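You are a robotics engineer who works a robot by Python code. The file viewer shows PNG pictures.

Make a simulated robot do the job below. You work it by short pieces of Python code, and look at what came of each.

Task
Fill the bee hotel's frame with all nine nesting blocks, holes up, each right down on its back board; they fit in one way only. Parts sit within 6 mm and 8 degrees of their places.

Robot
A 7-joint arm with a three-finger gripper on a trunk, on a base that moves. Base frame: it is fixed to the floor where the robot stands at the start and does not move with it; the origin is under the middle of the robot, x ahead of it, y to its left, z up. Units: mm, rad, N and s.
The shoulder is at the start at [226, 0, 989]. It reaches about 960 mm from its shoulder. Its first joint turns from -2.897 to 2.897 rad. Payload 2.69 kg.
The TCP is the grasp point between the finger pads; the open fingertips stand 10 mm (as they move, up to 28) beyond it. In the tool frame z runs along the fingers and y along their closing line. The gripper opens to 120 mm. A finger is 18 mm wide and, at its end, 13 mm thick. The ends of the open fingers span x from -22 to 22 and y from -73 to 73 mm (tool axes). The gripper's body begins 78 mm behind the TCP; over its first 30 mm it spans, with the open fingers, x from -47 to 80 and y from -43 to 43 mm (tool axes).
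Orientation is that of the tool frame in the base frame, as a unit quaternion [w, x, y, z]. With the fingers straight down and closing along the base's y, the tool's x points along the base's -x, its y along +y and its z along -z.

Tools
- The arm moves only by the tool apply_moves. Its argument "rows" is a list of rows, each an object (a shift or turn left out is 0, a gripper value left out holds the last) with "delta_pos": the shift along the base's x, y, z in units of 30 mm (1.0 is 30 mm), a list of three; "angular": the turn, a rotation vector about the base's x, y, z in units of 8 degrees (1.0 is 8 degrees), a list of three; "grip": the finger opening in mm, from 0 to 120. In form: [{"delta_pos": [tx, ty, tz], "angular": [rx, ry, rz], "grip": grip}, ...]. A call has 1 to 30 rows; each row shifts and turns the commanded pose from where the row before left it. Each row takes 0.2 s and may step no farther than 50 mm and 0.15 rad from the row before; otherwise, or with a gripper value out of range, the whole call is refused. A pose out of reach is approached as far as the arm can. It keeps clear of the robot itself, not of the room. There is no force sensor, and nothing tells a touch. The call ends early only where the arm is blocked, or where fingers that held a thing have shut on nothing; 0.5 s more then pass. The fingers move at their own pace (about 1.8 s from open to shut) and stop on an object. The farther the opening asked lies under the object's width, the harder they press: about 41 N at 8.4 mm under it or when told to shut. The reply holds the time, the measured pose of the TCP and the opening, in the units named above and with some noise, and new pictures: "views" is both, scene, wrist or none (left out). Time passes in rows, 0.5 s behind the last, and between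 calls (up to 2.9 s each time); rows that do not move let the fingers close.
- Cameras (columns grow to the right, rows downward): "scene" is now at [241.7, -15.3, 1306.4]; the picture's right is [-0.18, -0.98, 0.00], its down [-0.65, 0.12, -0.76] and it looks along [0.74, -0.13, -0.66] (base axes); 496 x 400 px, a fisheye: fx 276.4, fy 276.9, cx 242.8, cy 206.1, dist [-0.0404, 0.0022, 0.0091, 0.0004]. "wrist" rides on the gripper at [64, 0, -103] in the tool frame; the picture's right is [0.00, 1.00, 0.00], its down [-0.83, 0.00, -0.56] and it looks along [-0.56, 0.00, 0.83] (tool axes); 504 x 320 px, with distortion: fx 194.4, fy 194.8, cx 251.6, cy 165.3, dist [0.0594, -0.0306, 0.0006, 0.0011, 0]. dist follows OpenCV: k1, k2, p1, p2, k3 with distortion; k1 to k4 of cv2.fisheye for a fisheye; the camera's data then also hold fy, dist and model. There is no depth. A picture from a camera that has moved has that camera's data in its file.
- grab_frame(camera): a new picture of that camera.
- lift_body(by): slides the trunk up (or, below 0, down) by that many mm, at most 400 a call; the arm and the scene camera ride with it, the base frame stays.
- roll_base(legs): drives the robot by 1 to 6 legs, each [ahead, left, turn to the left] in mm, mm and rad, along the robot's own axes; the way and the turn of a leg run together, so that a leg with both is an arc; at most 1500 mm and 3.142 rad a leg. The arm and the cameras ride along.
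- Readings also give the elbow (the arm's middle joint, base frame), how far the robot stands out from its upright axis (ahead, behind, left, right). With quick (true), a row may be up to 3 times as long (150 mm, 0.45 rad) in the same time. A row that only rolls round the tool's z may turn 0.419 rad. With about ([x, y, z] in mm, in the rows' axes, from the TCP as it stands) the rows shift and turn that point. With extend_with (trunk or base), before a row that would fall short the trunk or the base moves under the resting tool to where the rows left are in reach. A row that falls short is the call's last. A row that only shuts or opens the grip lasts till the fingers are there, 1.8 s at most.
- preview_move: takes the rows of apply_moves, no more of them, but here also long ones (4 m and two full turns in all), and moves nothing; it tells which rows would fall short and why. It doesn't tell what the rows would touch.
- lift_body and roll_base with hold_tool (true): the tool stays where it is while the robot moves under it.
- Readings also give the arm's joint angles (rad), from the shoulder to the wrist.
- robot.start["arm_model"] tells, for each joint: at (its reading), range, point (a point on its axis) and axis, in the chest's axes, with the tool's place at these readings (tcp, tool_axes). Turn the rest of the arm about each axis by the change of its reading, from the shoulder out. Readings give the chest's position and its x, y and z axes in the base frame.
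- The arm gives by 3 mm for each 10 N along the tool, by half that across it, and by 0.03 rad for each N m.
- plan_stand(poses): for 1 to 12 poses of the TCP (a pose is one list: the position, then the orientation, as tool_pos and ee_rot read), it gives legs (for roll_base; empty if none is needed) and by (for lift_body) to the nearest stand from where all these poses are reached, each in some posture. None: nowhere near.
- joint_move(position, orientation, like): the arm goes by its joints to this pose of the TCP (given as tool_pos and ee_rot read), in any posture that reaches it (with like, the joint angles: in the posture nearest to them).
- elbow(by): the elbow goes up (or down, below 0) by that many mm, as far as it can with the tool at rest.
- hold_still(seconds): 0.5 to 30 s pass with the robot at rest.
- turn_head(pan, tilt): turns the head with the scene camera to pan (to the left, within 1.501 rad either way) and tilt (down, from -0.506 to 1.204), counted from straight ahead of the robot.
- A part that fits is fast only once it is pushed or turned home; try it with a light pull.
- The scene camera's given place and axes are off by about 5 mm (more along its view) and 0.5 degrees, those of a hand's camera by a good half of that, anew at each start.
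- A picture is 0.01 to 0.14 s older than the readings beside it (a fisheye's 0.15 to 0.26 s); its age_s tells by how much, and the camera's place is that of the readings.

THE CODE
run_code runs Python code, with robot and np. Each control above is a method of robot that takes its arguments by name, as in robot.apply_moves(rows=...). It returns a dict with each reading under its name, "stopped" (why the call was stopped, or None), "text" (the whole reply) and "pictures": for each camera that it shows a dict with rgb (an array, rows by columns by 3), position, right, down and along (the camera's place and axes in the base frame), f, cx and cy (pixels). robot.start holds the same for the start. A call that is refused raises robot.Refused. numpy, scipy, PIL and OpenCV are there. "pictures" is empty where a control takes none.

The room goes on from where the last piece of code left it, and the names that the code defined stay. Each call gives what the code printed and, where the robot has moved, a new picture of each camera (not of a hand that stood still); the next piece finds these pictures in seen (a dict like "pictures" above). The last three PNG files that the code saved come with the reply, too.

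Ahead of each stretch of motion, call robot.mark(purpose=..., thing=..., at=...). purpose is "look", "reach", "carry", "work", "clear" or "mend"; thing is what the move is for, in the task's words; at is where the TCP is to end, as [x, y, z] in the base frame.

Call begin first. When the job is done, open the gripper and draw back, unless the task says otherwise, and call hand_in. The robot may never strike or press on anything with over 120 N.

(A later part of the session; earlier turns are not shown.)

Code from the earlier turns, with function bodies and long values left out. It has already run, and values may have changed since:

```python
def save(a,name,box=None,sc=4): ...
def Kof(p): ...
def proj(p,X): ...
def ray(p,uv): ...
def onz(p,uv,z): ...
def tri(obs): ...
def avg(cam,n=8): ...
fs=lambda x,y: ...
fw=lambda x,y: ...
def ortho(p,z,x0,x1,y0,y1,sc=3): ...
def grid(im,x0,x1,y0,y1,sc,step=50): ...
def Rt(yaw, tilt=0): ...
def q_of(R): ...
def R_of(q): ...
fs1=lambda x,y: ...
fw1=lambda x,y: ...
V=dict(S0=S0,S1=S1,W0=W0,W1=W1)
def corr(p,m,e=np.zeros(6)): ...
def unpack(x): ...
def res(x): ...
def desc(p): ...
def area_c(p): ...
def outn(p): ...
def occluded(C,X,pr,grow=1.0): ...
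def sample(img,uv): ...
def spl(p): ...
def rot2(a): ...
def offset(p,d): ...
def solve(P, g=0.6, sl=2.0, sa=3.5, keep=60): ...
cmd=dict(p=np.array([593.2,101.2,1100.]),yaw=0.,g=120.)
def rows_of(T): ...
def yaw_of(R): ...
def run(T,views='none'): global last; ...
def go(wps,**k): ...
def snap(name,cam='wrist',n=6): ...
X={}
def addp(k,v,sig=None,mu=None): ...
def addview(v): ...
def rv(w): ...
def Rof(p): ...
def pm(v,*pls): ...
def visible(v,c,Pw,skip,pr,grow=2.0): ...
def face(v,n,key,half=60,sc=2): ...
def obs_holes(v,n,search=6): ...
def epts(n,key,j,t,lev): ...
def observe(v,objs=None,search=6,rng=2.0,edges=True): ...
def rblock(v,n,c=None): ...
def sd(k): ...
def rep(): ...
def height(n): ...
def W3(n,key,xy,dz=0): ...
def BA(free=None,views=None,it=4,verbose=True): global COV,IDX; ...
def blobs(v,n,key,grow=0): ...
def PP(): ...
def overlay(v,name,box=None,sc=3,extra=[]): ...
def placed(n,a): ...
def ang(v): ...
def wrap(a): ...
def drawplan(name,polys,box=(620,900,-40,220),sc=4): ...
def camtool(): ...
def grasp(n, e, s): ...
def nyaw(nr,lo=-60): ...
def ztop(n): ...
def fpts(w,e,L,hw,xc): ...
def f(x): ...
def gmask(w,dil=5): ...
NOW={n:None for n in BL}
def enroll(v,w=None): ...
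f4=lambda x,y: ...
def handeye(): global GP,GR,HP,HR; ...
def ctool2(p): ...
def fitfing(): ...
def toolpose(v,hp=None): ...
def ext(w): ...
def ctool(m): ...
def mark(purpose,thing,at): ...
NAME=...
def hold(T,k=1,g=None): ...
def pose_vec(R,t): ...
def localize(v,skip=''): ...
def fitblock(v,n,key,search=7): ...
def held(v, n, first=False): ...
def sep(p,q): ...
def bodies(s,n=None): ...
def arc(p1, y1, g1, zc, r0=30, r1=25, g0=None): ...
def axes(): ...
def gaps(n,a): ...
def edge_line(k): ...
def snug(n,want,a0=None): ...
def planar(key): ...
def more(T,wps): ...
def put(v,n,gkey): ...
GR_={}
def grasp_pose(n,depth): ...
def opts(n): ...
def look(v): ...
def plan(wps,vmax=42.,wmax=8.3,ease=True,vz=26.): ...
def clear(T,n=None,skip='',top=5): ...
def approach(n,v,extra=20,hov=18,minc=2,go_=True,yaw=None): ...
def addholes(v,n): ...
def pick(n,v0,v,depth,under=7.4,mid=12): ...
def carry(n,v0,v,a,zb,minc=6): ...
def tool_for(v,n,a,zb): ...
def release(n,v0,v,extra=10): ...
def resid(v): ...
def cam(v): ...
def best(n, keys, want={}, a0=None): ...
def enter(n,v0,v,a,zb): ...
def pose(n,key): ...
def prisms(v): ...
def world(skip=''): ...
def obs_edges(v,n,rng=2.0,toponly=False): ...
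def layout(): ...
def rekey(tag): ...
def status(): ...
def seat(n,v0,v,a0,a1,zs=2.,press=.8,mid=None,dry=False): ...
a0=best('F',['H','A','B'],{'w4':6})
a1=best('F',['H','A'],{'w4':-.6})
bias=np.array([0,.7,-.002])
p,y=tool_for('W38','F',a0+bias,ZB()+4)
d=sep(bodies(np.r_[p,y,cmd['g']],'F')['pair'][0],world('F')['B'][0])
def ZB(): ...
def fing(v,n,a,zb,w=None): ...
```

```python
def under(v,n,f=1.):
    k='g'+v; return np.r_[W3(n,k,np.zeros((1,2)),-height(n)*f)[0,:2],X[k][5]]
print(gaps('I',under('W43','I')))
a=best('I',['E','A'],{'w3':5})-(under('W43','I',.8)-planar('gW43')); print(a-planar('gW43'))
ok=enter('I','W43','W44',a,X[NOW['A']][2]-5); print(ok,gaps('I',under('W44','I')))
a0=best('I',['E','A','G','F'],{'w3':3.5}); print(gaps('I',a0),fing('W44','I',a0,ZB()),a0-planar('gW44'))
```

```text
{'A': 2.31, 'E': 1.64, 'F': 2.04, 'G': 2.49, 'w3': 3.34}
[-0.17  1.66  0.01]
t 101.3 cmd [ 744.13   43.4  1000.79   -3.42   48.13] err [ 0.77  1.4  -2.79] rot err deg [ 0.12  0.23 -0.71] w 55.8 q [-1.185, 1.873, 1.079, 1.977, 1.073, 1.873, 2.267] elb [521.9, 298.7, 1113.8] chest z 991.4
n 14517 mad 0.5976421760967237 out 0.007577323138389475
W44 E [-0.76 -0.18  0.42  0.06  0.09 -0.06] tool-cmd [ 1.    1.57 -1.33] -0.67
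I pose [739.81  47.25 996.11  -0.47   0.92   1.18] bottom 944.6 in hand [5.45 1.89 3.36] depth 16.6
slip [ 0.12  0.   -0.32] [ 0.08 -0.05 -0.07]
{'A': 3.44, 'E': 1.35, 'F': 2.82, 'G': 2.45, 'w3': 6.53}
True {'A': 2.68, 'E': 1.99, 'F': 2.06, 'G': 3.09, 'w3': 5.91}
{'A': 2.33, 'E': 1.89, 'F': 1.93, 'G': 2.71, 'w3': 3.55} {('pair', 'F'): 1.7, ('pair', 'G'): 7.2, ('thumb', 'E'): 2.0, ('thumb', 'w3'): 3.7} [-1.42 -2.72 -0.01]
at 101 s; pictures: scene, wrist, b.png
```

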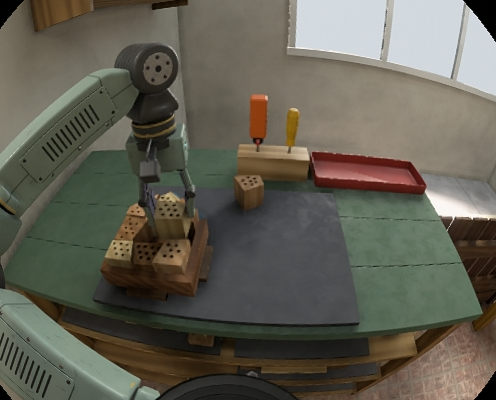

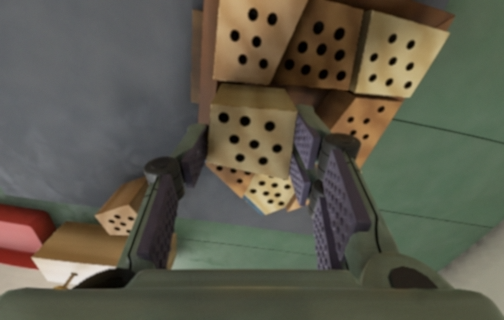

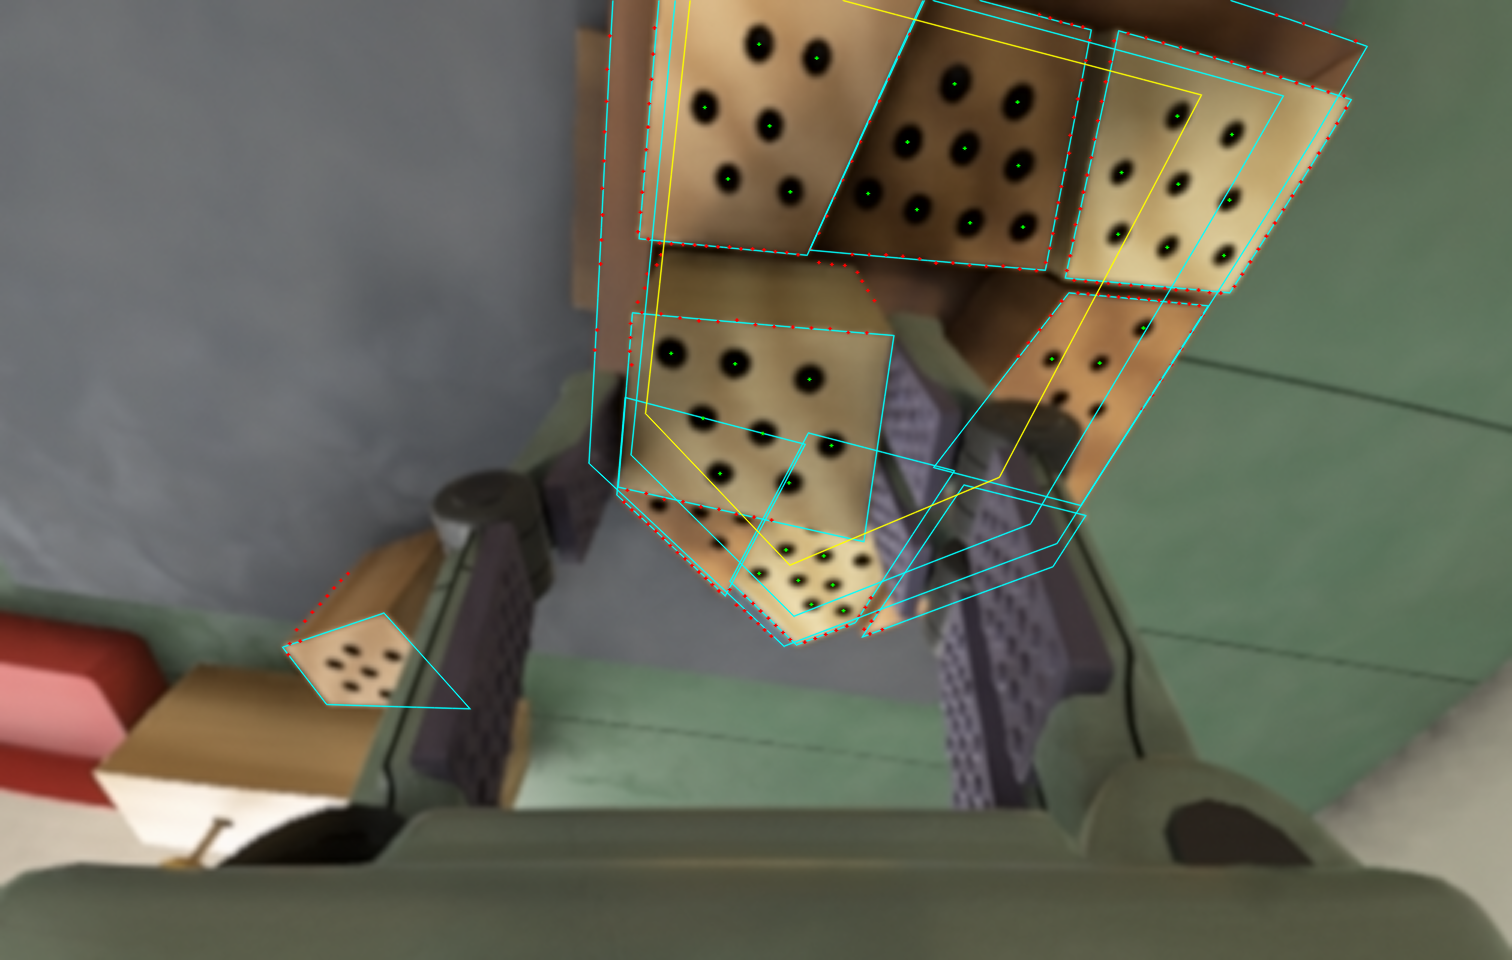

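```python
def through(n,v0,v,steps,rek=True):
    g=cmd['g']; T=more(np.array([[*cmd['p'],cmd['yaw'],g]]),[(*tool_for(v0,n,a,zb),g) for a,zb in steps])
    mark('carry',NAME[n],T[-1,:3]); run(T); snap(v)
    if rek: rekey(v)
    held(v,n); print(gaps(n,planar('g'+v)),'above board',X['g'+v][2]-height(n)-ZB()); overlay(v,'a.png')
K=['E','A','G','F']; cur=planar('gW44'); a1=best('I',K,{'w3':1.2})+[.5,.4,0]; a2=best('I',K,{'w3':-.6})+[.4,.2,0]
print(a0,a1,a2)
through('I','W44','W45',[(cur+[-.1,-.3,-.001],939),(cur+[-.3,-.9,-.003],931),(a0+[.7,.6,0],920),(a1,909),(a1,901),(a1,ZB()+3.5),(a2,ZB()+2),(a2,ZB()+1.5),(a2,ZB()-.6)]); resid('W45')
```

```text
[738.39  44.53   0.02] [738.31  42.7    0.02] [737.75  40.76   0.02]
t 103.4 cmd [742.06  36.88 947.5   -3.73  48.13] err [-0.36  3.82 -1.3 ] rot err deg [ 0.12  0.11 -0.4 ] w 55.8 q [-1.223, 1.873, 1.19, 2.077, 1.115, 1.738, 2.262] elb [512.3, 306.1, 1109.5] chest z 988.2
n 14843 mad 0.5988452472061804 out 0.008354106312740013
W45 E [ 0.1  -0.31  0.77  0.01 -0.09  0.02] tool-cmd [ 0.35  2.43 -0.06] -0.42
I pose [737.28  41.56 943.72  -0.22   0.16   1.19] bottom 892.2 in hand [5.28 1.86 3.73] depth 16.2
slip [-0.17 -0.03  0.37] [-0.22 -0.61 -0.07]
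{'A': 2.16, 'E': 1.71, 'F': 1.38, 'G': 2.99, 'w3': 0.47} above board -0.25808516275321836
W45 {'A': 1.2, 'B': 0.8, 'C': 0.9, 'E': 0.9, 'F': 1.2, 'G': 0.4, 'H': 1.4, 'I': 0.7, 'FO': 0.4}
at 103 s; pictures: scene, wrist, a.png
```

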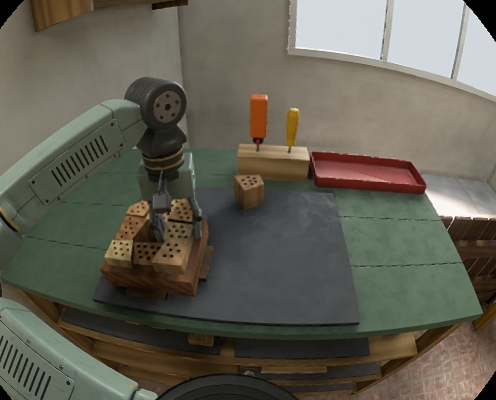

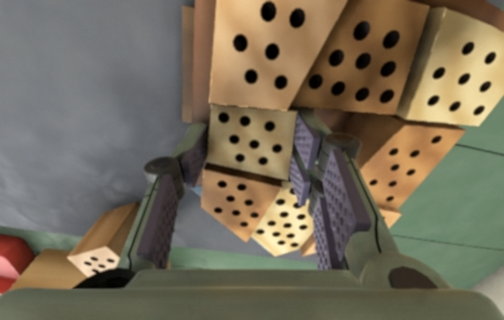

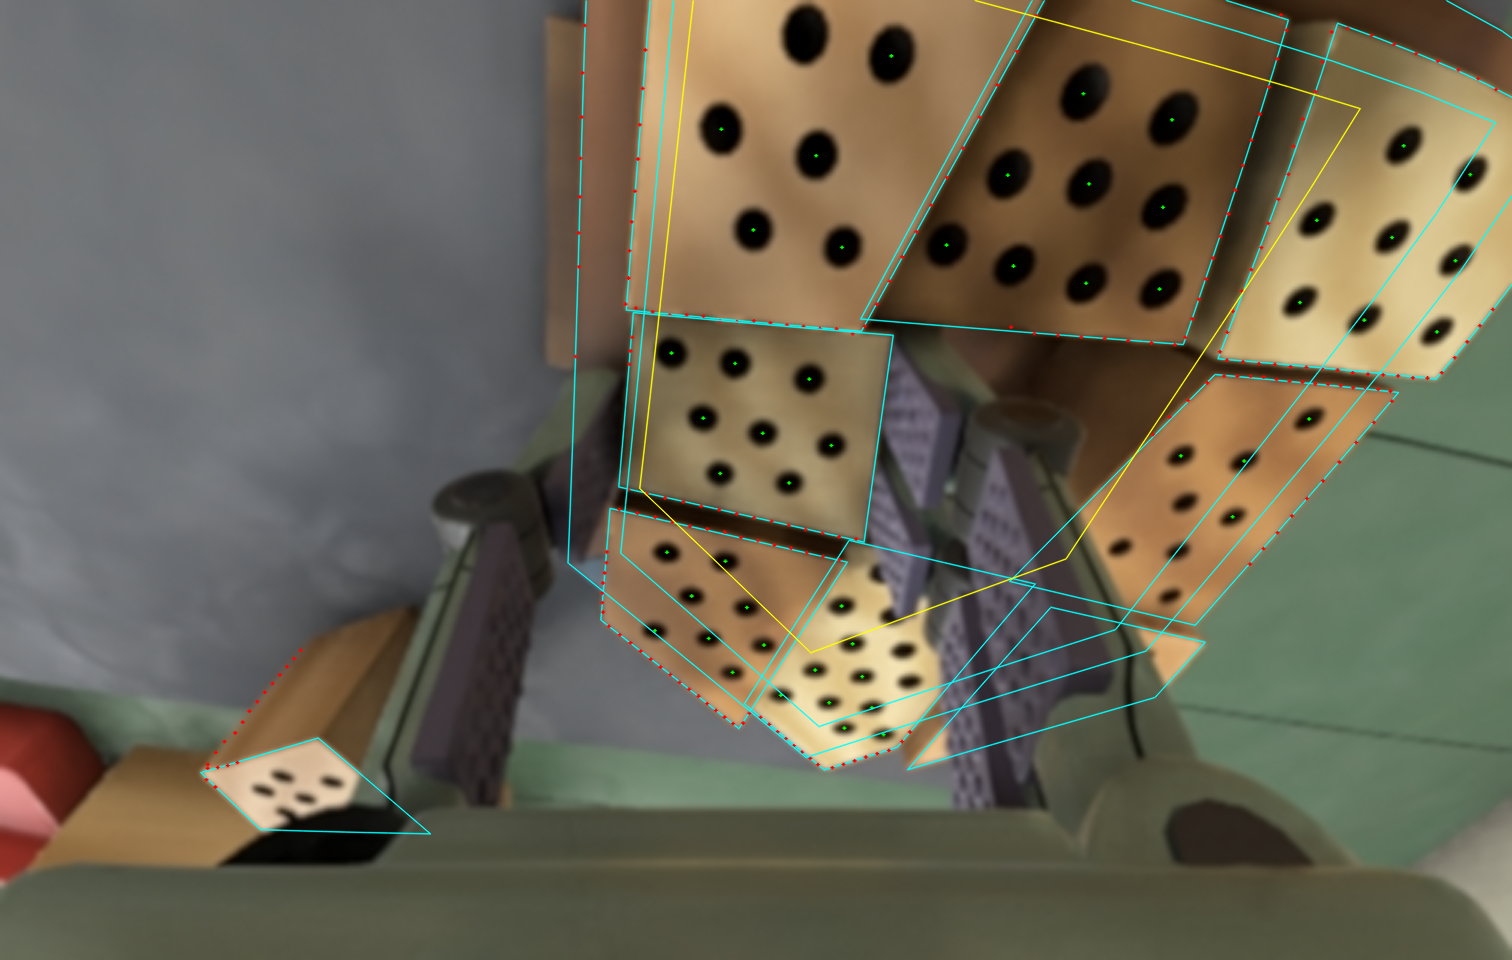

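```python
release('I','W45','W46',extra=8); TG=layout(); status(); opts('C')
a=best('C',['B','G','I','F','H']); print(a-TG['C'],gaps('C',a))
GR_['C']=(3,27)
approach('C','W47',minc=0.6)
```

```text
t 104.1 cmd [742.51  38.52 947.94  -3.73  63.8 ] err [0.19 1.98 0.06] rot err deg [ 0.12  0.11 -0.4 ] w 63.7 q [-1.227, 1.871, 1.19, 2.077, 1.117, 1.738, 2.265] elb [510.4, 306.9, 1106.4] chest z 988.1
n 15190 mad 0.602196027635012 out 0.008558262014483212
tool [742.62  40.8  946.95] tool-cmd [ 0.11  2.28 -0.99]
I pose [737.2   41.51 943.52  -0.06  -0.05   1.59] bottom 892.0 {'A': 1.97, 'E': 1.63, 'F': 1.13, 'G': 3.23, 'w3': 0.2}
gap [1.19 1.12] rms 0.06853792676789638 0.27384787117348
frame [ 0.92  0.39 -0.01]
A off [-1.72 -0.66] -0.07 above -0.16 {'F': 1.42, 'I': 1.97, 'w3': 0.01, 'w4': -0.37}
B off [ 2.16 -0.17] -0.21 above 0.17 {'D': 0.54, 'G': 0.51, 'H': 4.27, 'w0': 0.66}
D off [ 1.26 -1.11] 0.16 above -0.33 {'B': 0.54, 'G': 0.52, 'w0': 1.89, 'w1': 0.27}
E off [-0.23 -1.03] 0.05 above -0.03 {'G': 2.21, 'I': 1.63, 'w2': 0.46, 'w3': -0.07}
F off [-1.22 -0.58] 0.26 above -0.14 {'A': 1.42, 'H': 2.73, 'I': 1.13, 'w4': 0.02}
G off [ 1.13 -0.37] -0.04 above 0.06 {'B': 0.51, 'D': 0.52, 'E': 2.21, 'I': 3.23, 'w1': 0.2, 'w2': 0.18}
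H off [-0.85  1.  ] -0.01 above 0.2 {'B': 4.27, 'F': 2.73, 'w0': 0.38, 'w4': 0.03}
I off [-0.81 -0.56] 0.59 above -0.47 {'A': 1.97, 'E': 1.63, 'F': 1.13, 'G': 3.23, 'w3': 0.2}
C edge 0 L 61 s 21 w 57.3 thumb 0.4 com 13.6 yaw 262 -> -30
C edge 0 L 61 s 30 w 57.3 thumb -8.6 com 4.6 yaw 262 -> -30
C edge 0 L 61 s 39 w 53.1 thumb -8.8 com -4.4 yaw 262 -> -30
C edge 1 L 36 s 13 w 57.0 thumb -8.7 com 5.7 yaw 181 -> 249
C edge 1 L 36 s 18 w 56.0 thumb -8.9 com 0.7 yaw 181 -> 249
C edge 1 L 36 s 24 w 54.8 thumb -8.9 com -5.3 yaw 181 -> 249
C edge 2 L 50 s 17 w 52.1 thumb 8.8 com 6.0 yaw 108 -> 176
C edge 2 L 50 s 25 w 55.9 thumb 8.8 com -2.0 yaw 108 -> 176
C edge 2 L 50 s 32 w 59.4 thumb 8.9 com -9.0 yaw 108 -> 176
C edge 3 L 61 s 21 w 54.7 thumb 8.9 com 6.5 yaw 13 -> 81
C edge 3 L 61 s 31 w 56.7 thumb 8.9 com -3.5 yaw 13 -> 81
C edge 3 L 61 s 40 w 56.7 thumb 0.0 com -12.5 yaw 13 -> 81
[ 0.07  0.24 -0.  ] {'A': 9.83, 'B': 1.81, 'D': 10.66, 'E': 6.74, 'F': 2.05, 'G': 2.13, 'H': 2.08, 'I': 1.84}
10 [ 873.48 -124.62  975.86] 12.631910828921875 55.8760271716021 every row is in reach
clear [(('pair', 'F'), (0.9, 0.0)), (('pair', 'I'), (3.4, 1.2)), (('thumb', 'E'), (3.9, 0.0)), (('thumb', 'I'), (4.5, 0.0)), (('thumb', 'w3'), (5.3, 0.0))]
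t 106.4 cmd [ 873.48 -124.62  975.86   12.63   75.88] err [-0.48  3.02 -0.46] rot err deg [ 0.24 -0.09 -0.23] w 75.1 q [-0.6, 1.981, 1.407, 1.534, 1.164, 1.738, 1.923] elb [657.1, 156.2, 1138.6] chest z 988.4
n 15373 mad 0.6070942063367754 out 0.008521433682430234
W47 E [-0.59 -0.97  0.1   0.07 -0.08 -0.01] tool-cmd [-0.51  1.6  -0.82]
C 59.51207764617902 [60.45 35.99 50.06 61.17] [ 69.62  99.44 106.43  84.51] 2597.336037685428
at 106 s; pictures: scene, wrist, a.png
```

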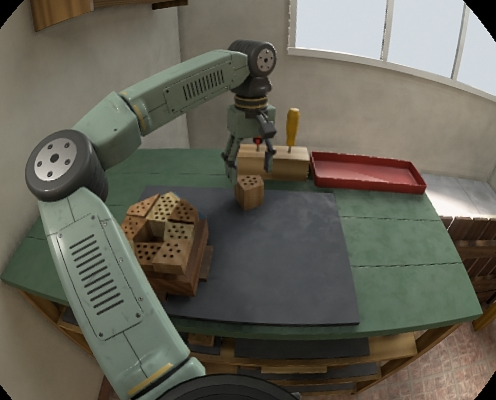

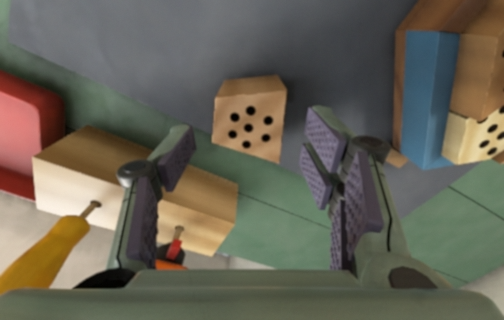

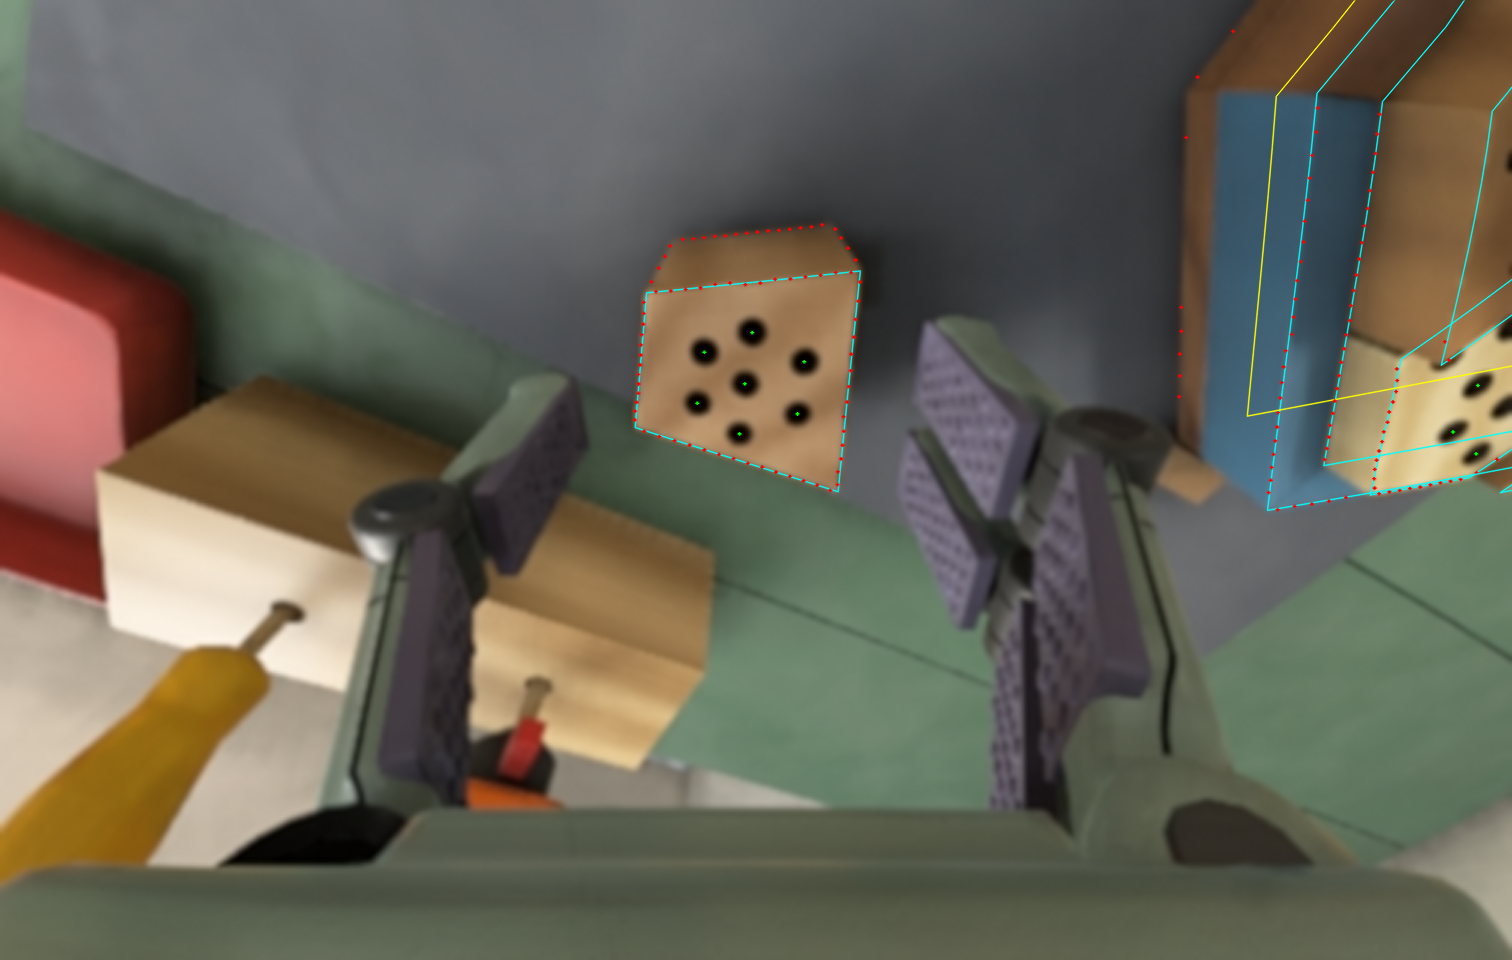

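```python
KC=['B','G','I','F','H']
if pick('C','W47','W48',10.3):
    TG=layout(); a=best('C',KC); print(np.degrees(a[2]),gaps('C',a),fing('W48','C',a,ZB())); carry('C','W48','W49',a,X[NOW['A']][2]+5,minc=4)
    print(gaps('C',under('W49','C')),best('C',KC)-under('W49','C'))
```

```text
clear [(('pair', 'C'), (4.3, 3.0)), (('thumb', 'C'), (7.5, 3.0)), (('body', 'orange'), (55.6, 2.4)), (('thumb', 'yellow'), (71.3, 0.0)), (('pair', 'w3'), (71.6, 0.0))]
t 108.2 cmd [ 873.97 -126.23  948.37   12.51   48.44] err [ 0.73  3.13 -1.67] rot err deg [ 0.35 -0.08 -0.57] w 55.8 q [-0.606, 1.946, 1.435, 1.576, 1.196, 1.698, 1.913] elb [657.9, 158.8, 1125.0] chest z 988.4
n 15510 mad 0.6076151426160225 out 0.008252740167633785
W48 E [ 1.24 -0.37 -1.32  0.08 -0.02  0.02] tool-cmd [ 1.05  3.49 -2.83] -0.46
C pose [ 884.1  -121.68  936.47    0.32    0.19   -0.04] bottom 877.0 in hand [-9.08 -0.92  9.08] depth 10.9
width 55.84092573356898 55.8
gap [1.23 1.1 ] rms 0.06770407289258736 0.19787980262079918
68.09801438769115 {'A': 9.72, 'B': 1.82, 'D': 10.68, 'E': 6.75, 'F': 2.03, 'G': 2.11, 'H': 2.11, 'I': 1.85} {('pair', 'F'): 1.3, ('pair', 'H'): 5.7, ('pair', 'I'): 7.7, ('thumb', 'B'): 4.7, ('thumb', 'G'): 1.1}
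14 [ 752.18   90.49 1024.18] 80.64595959048738 every row is in reach
clear [(('block', 'E'), (5.8, 13.0)), (('block', 'A'), (6.0, 13.0)), (('block', 'H'), (9.6, 13.0)), (('block', 'I'), (12.1, 13.0)), (('block', 'B'), (13.6, 13.0))]
t 111.2 cmd [ 752.18   90.49 1024.18   80.65   48.44] err [-0.28  2.31 -1.08] rot err deg [-0.17 -0.15 -0.71] w 55.8 q [-1.318, 1.997, 1.121, 1.887, 1.009, 1.819, 1.005] elb [476.2, 301.8, 1152.1] chest z 988.4
n 15844 mad 0.6089486910311881 out 0.00845746023731381
W49 E [ 1.02 -0.16  0.14 -0.05 -0.07  0.08] tool-cmd [-0.29  2.19 -0.59] -0.7
C pose [ 754.35  101.42 1014.39   -0.54   -0.12   68.03] bottom 954.9 in hand [-9.07 -0.88  9.17] depth 10.8
slip [0.01 0.03 0.08] [ 0.04  0.03 -0.17]
{'A': 7.88, 'B': 3.7, 'D': 12.62, 'E': 5.26, 'F': 0.95, 'G': 2.73, 'H': 1.09, 'I': 0.33}
{'A': 7.43, 'B': 4.12, 'D': 13.05, 'E': 4.7, 'F': 1.16, 'G': 2.42, 'H': 1.31, 'I': -0.22} [1.13 1.98 0.  ]
at 111 s; pictures: scene, wrist, b.png, a.png
```

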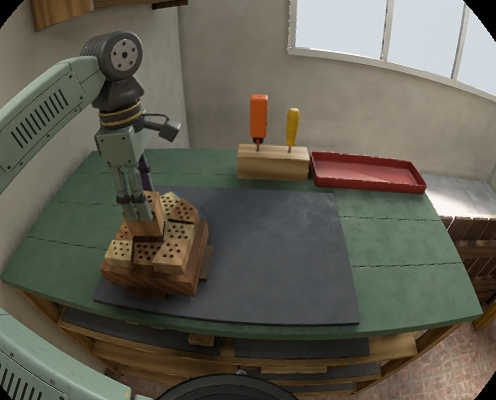

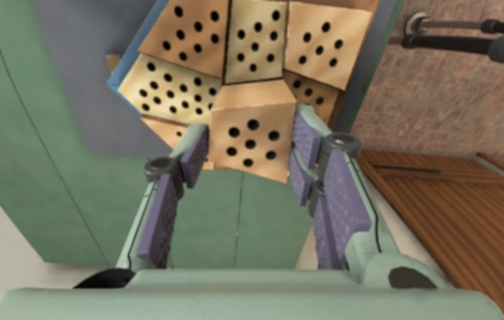

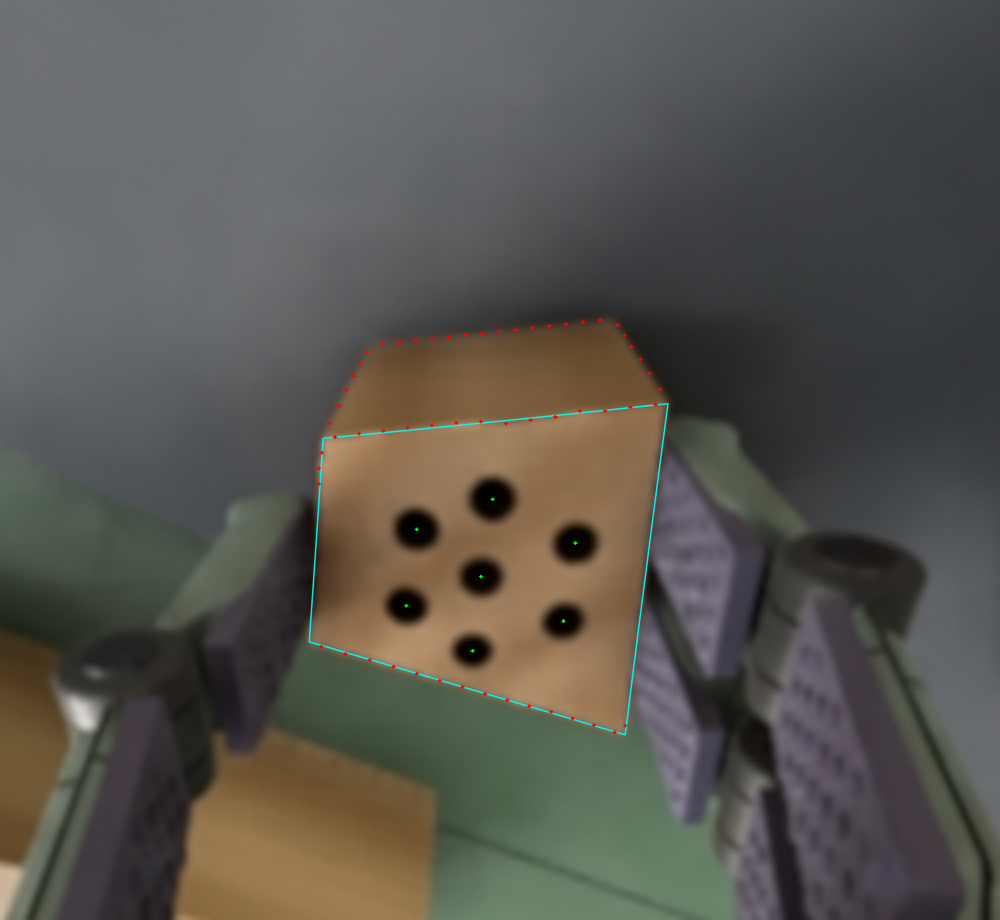

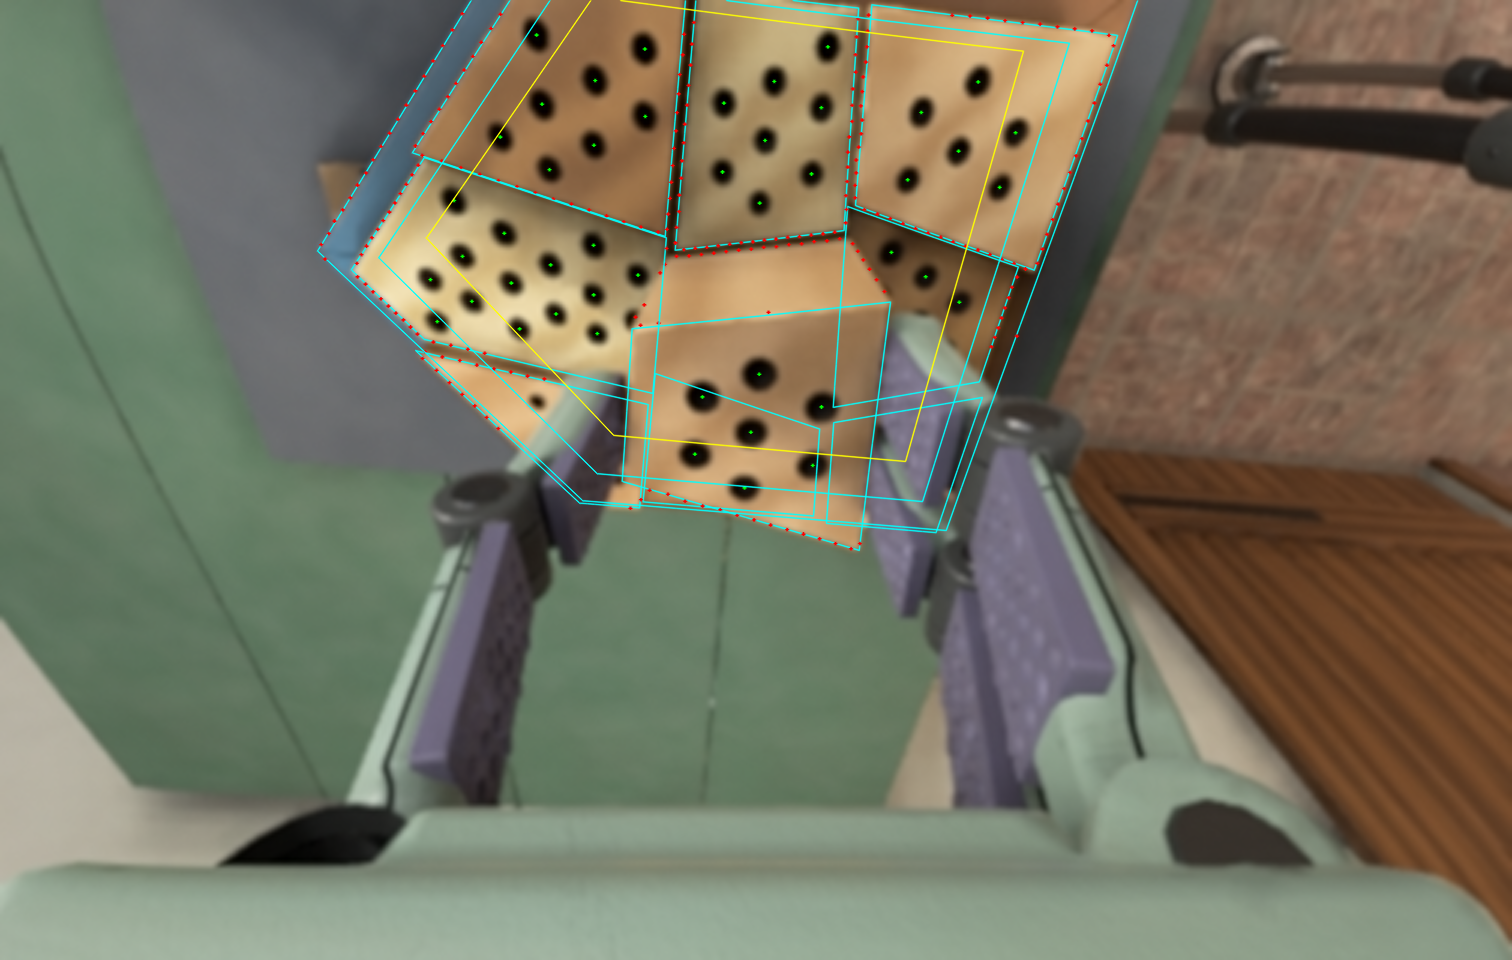

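```python
a=best('C',KC)-(under('W49','C',.7)-planar('gW49'))+[0,.3,0]
enter('C','W49','W50',a,X[NOW['H']][2]+2.2)
g=gaps('C',under('W50','C')); print('underside',g,best('C',KC)-under('W50','C'))
if min(g.values())>1.1:
    a=best('C',KC)-(under('W50','C',.7)-planar('gW50'))
    print(enter('C','W50','W51',a,X[NOW['F']][2]-6),gaps('C',under('W51','C')))
```

```text
t 111.9 cmd [ 753.36   92.59 1017.68   80.72   48.44] err [-0.96  3.11 -0.88] rot err deg [-0.09 -0.07 -0.22] w 55.8 q [-1.323, 1.988, 1.131, 1.895, 1.019, 1.81, 1.002] elb [476.1, 304.7, 1149.4] chest z 988.3
n 16165 mad 0.6087926369971408 out 0.008660686668728735
W50 E [-0.03  0.68  0.77  0.03  0.01 -0.08] tool-cmd [-1.    2.67 -0.5 ] -0.3
C pose [ 754.78  104.03 1007.99   -0.43   -0.18   68.36] bottom 948.5 in hand [-9.05 -0.91  9.2 ] depth 10.8
slip [ 0.02 -0.03  0.03] [0.04 0.12 0.15]
{'A': 10.32, 'B': 0.96, 'D': 10.02, 'E': 8.01, 'F': 1.2, 'G': 3.22, 'H': 0.99, 'I': 2.99}
underside {'A': 10.01, 'B': 1.26, 'D': 10.32, 'E': 7.58, 'F': 1.45, 'G': 2.9, 'H': 1.24, 'I': 2.56} [ 0.59 -0.74 -0.  ]
t 112.9 cmd [ 753.96   91.72 1003.31   80.44   48.44] err [-0.86  1.88 -1.41] rot err deg [-0.09 -0.07 -0.42] w 55.8 q [-1.323, 1.97, 1.15, 1.923, 1.038, 1.789, 0.998] elb [476.6, 305.8, 1142.3] chest z 988.3
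n 16487 mad 0.611729508905289 out 0.00879480803056954
W51 E [-0.92  0.57  1.32 -0.06 -0.01 -0.06] tool-cmd [-0.77  2.03 -0.79] -0.47
C pose [755.67 102.53 993.2   -0.51  -0.15  67.98] bottom 933.7 in hand [-9.09 -0.91  9.3 ] depth 10.7
slip [-0.04  0.01  0.1 ] [ 0.01 -0.05 -0.08]
{'A': 9.51, 'B': 2.0, 'D': 11.07, 'E': 6.51, 'F': 2.07, 'G': 1.83, 'H': 2.26, 'I': 1.48}
True {'A': 9.12, 'B': 2.38, 'D': 11.45, 'E': 6.0, 'F': 2.3, 'G': 1.51, 'H': 2.5, 'I': 0.97}
at 113 s; pictures: scene, wrist, b.png
```

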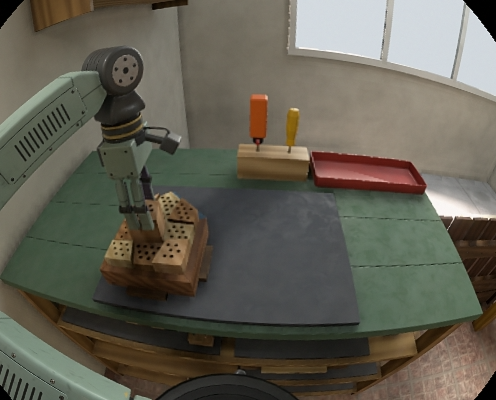

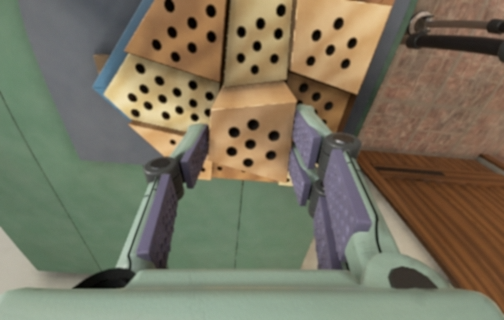

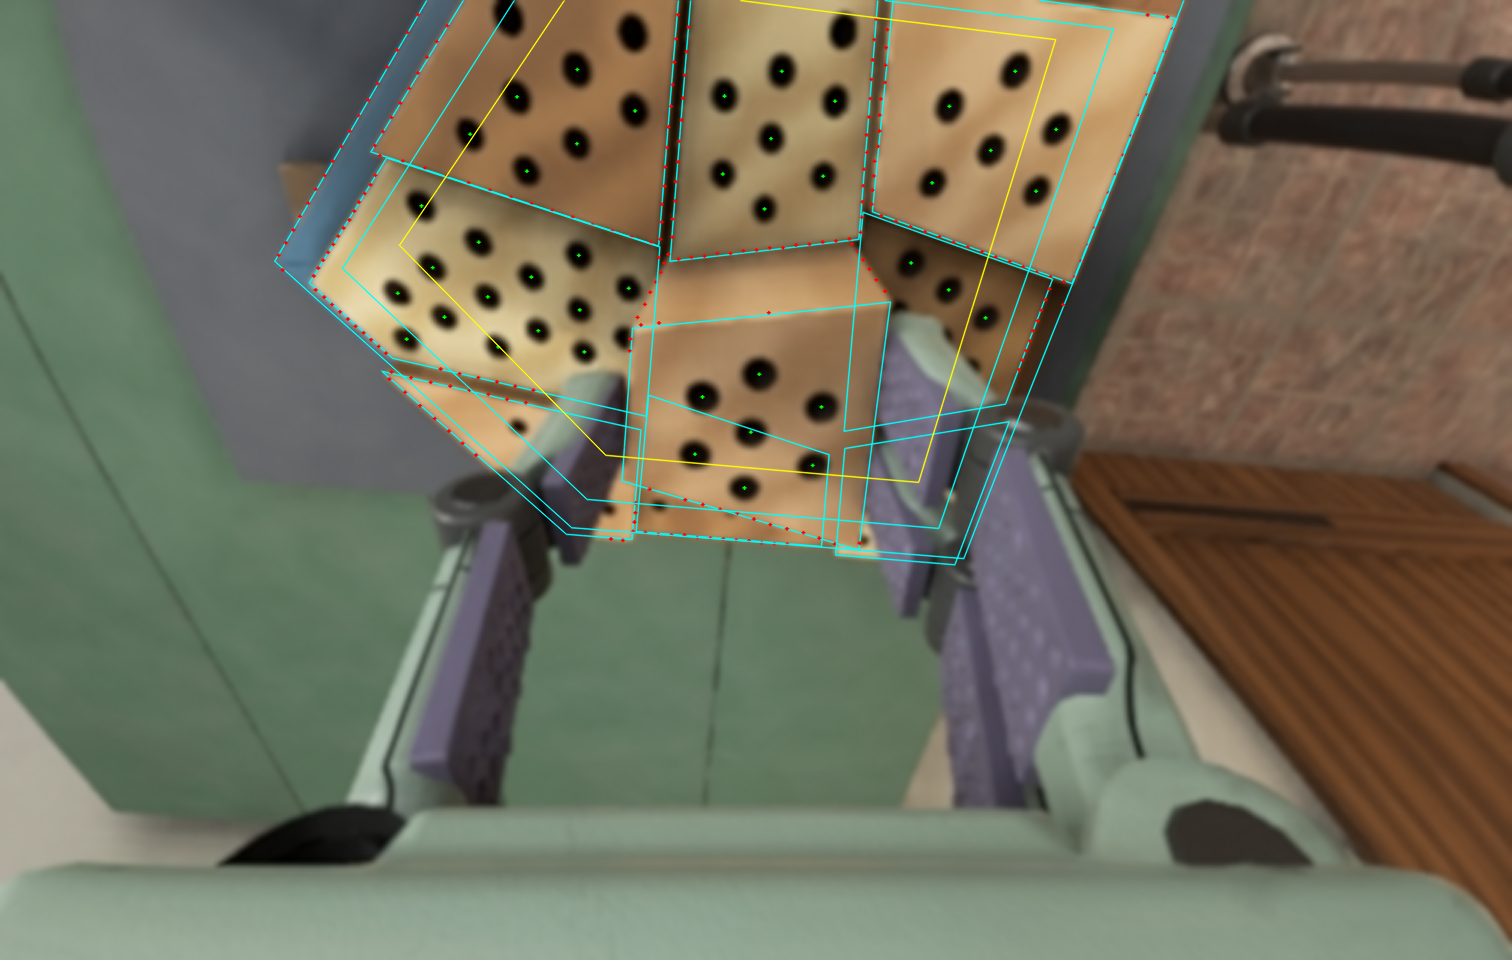

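```python
a=best('C',KC)+[0,.2,0]
through('C','W51','W52',[(a,927),(a,916),(a,905),(a,897),(a,ZB()+1.5),(a,ZB()-.6)]); resid('W52')
```

```text
t 114.3 cmd [753.85  92.21 961.48  80.55  48.44] err [-0.35  2.39  2.72] rot err deg [ 0.09  0.07 -0.69] w 55.8 q [-1.33, 1.92, 1.21, 1.99, 1.098, 1.735, 0.981] elb [476.5, 311.1, 1127.5] chest z 988.5
n 16825 mad 0.610888120381469 out 0.008974739970282319
W52 E [ 0.49  0.55  0.47  0.06 -0.09 -0.03] tool-cmd [-0.44  2.32  2.03] -0.67
C pose [755.89 103.05 954.57  -0.05  -0.27  67.88] bottom 895.1 in hand [-8.82 -0.93  8.94] depth 11.1
slip [ 0.27 -0.02 -0.35] [ 0.07 -0.36  0.01]
{'A': 10.13, 'B': 1.62, 'D': 10.75, 'E': 7.09, 'F': 2.1, 'G': 1.74, 'H': 2.36, 'I': 2.07} above board 2.5849667674713146
W52 {'A': 0.9, 'B': 0.6, 'C': 1.0, 'D': 0.7, 'E': 0.9, 'F': 0.4, 'G': 0.6, 'H': 0.6, 'I': 0.9, 'FO': 0.5}
at 114 s; pictures: scene, wrist, a.png
```

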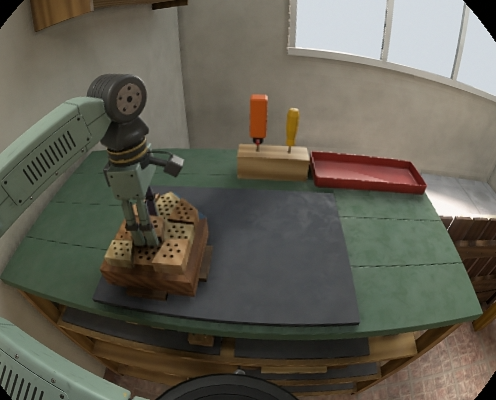

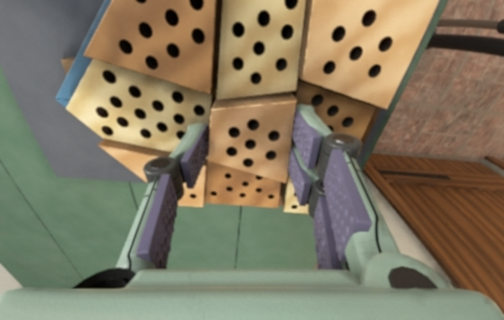

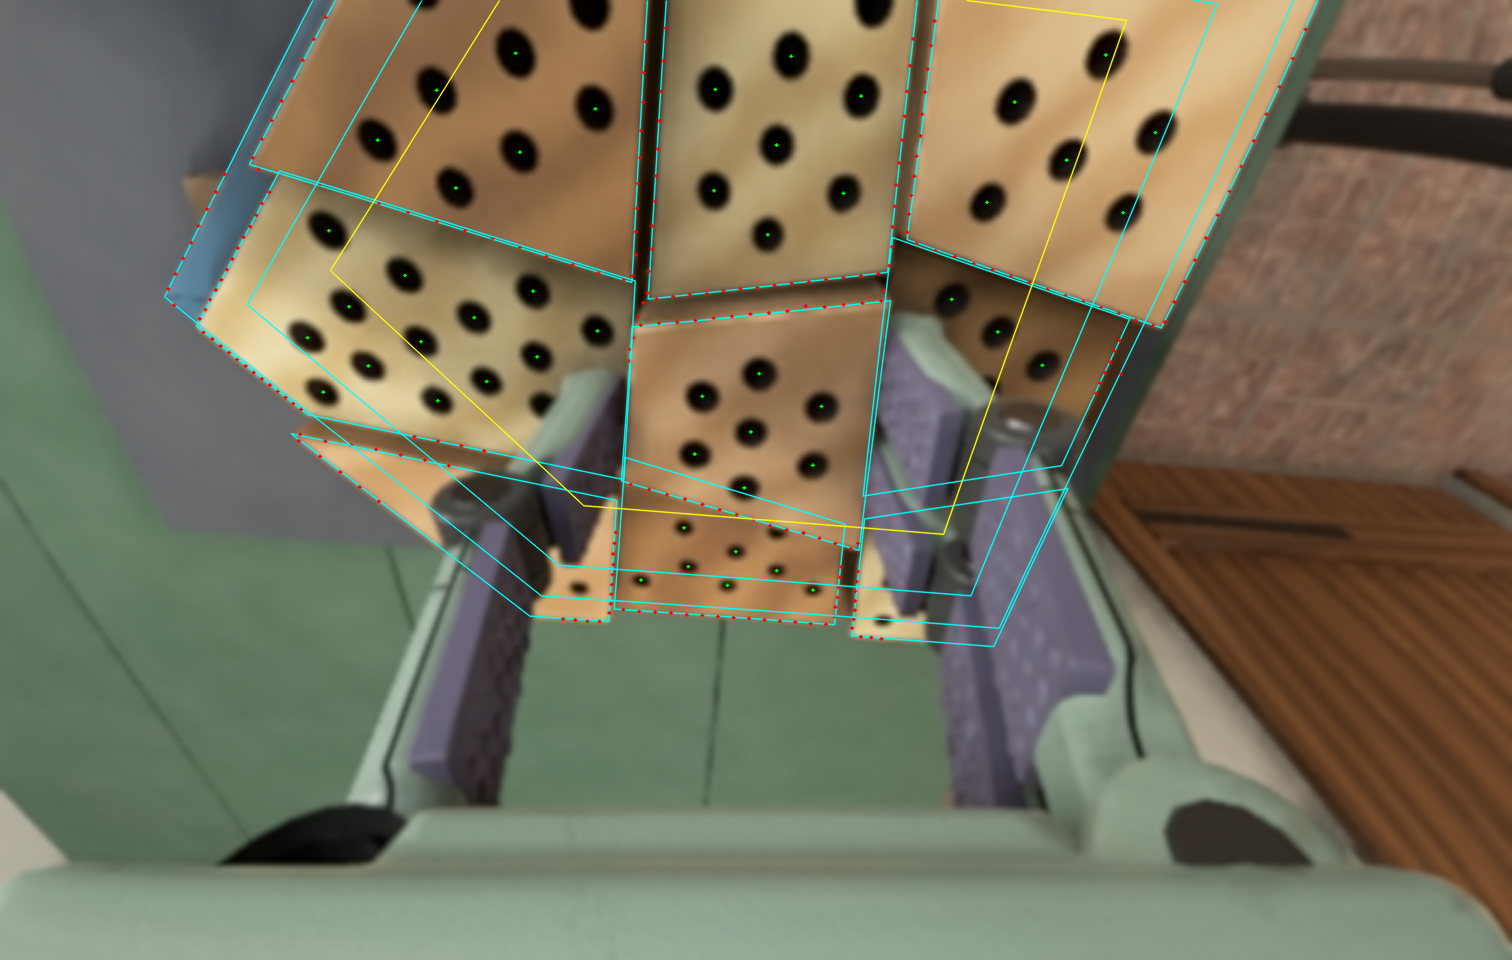

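```python
p=cmd['p']+[0,0,3.2]; mark('clear',NAME['C'],p)
run(np.array([[*cmd['p'],cmd['yaw'],cmd['g']],[*p,cmd['yaw'],cmd['g']],[*p,cmd['yaw'],64.]])); snap('W53'); rekey('W53'); put('W53','C','gW52'); resid('W53'); TG=layout(); status(); overlay('W53','a.png')
```

```text
t 115.0 cmd [753.85  92.21 964.68  80.55  64.  ] err [-0.35  2.49 -0.58] rot err deg [ 0.09  0.07 -0.69] w 63.9 q [-1.33, 1.922, 1.208, 1.99, 1.098, 1.737, 0.981] elb [475.9, 316.7, 1123.4] chest z 988.3
n 17184 mad 0.6106663731303135 out 0.009136405959031658
tool [753.31  94.58 963.37] tool-cmd [-0.54  2.37 -1.3 ]
C pose [755.97 104.48 951.88   0.1    0.05  68.04] bottom 892.4 {'A': 11.37, 'B': 0.4, 'D': 9.26, 'E': 8.59, 'F': 2.02, 'G': 2.28, 'H': 2.07, 'I': 3.4}
W53 {'A': 0.9, 'B': 0.6, 'C': 1.0, 'D': 0.7, 'E': 0.8, 'F': 0.6, 'G': 0.5, 'H': 0.6, 'I': 0.7, 'FO': 0.2}
gap [1.22 1.16] rms 0.061159013418795295 0.1881562566146755
frame [0.69 0.39 0.04]
A off [-1.54 -0.6 ] -0.08 above -0.03 {'F': 1.35, 'I': 1.57, 'w3': 0.15, 'w4': -0.2}
B off [ 2.41 -0.03] -0.24 above 0.11 {'C': 0.4, 'D': 0.4, 'G': 0.34, 'H': 4.13, 'w0': 0.48}
C off [0.6  1.87] -0.26 above -0.1 {'B': 0.4, 'F': 2.02, 'G': 2.28, 'H': 2.07, 'I': 3.4}
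D off [ 1.22 -0.92] -0.29 above -0.09 {'B': 0.4, 'G': 0.49, 'w0': 1.63, 'w1': 0.32}
E off [-0.37 -1.2 ] -0.01 above 0.03 {'G': 2.51, 'I': 1.96, 'w2': 0.36, 'w3': -0.19}
F off [-1.04 -0.62] 0.17 above -0.14 {'A': 1.35, 'C': 2.02, 'H': 2.69, 'I': 0.88, 'w4': 0.28}
G off [ 1.13 -0.43] 0.05 above -0.02 {'B': 0.34, 'C': 2.28, 'D': 0.49, 'E': 2.51, 'I': 3.53, 'w1': 0.25, 'w2': 0.17}
H off [-0.51  0.85] 0.07 above 0.2 {'B': 4.13, 'C': 2.07, 'F': 2.69, 'w0': 0.48, 'w4': 0.42}
I off [-1.03 -0.38] 0.42 above -0.55 {'A': 1.57, 'C': 3.4, 'E': 1.96, 'F': 0.88, 'G': 3.53, 'w3': 0.44}
at 115 s; pictures: scene, wrist, a.png
```

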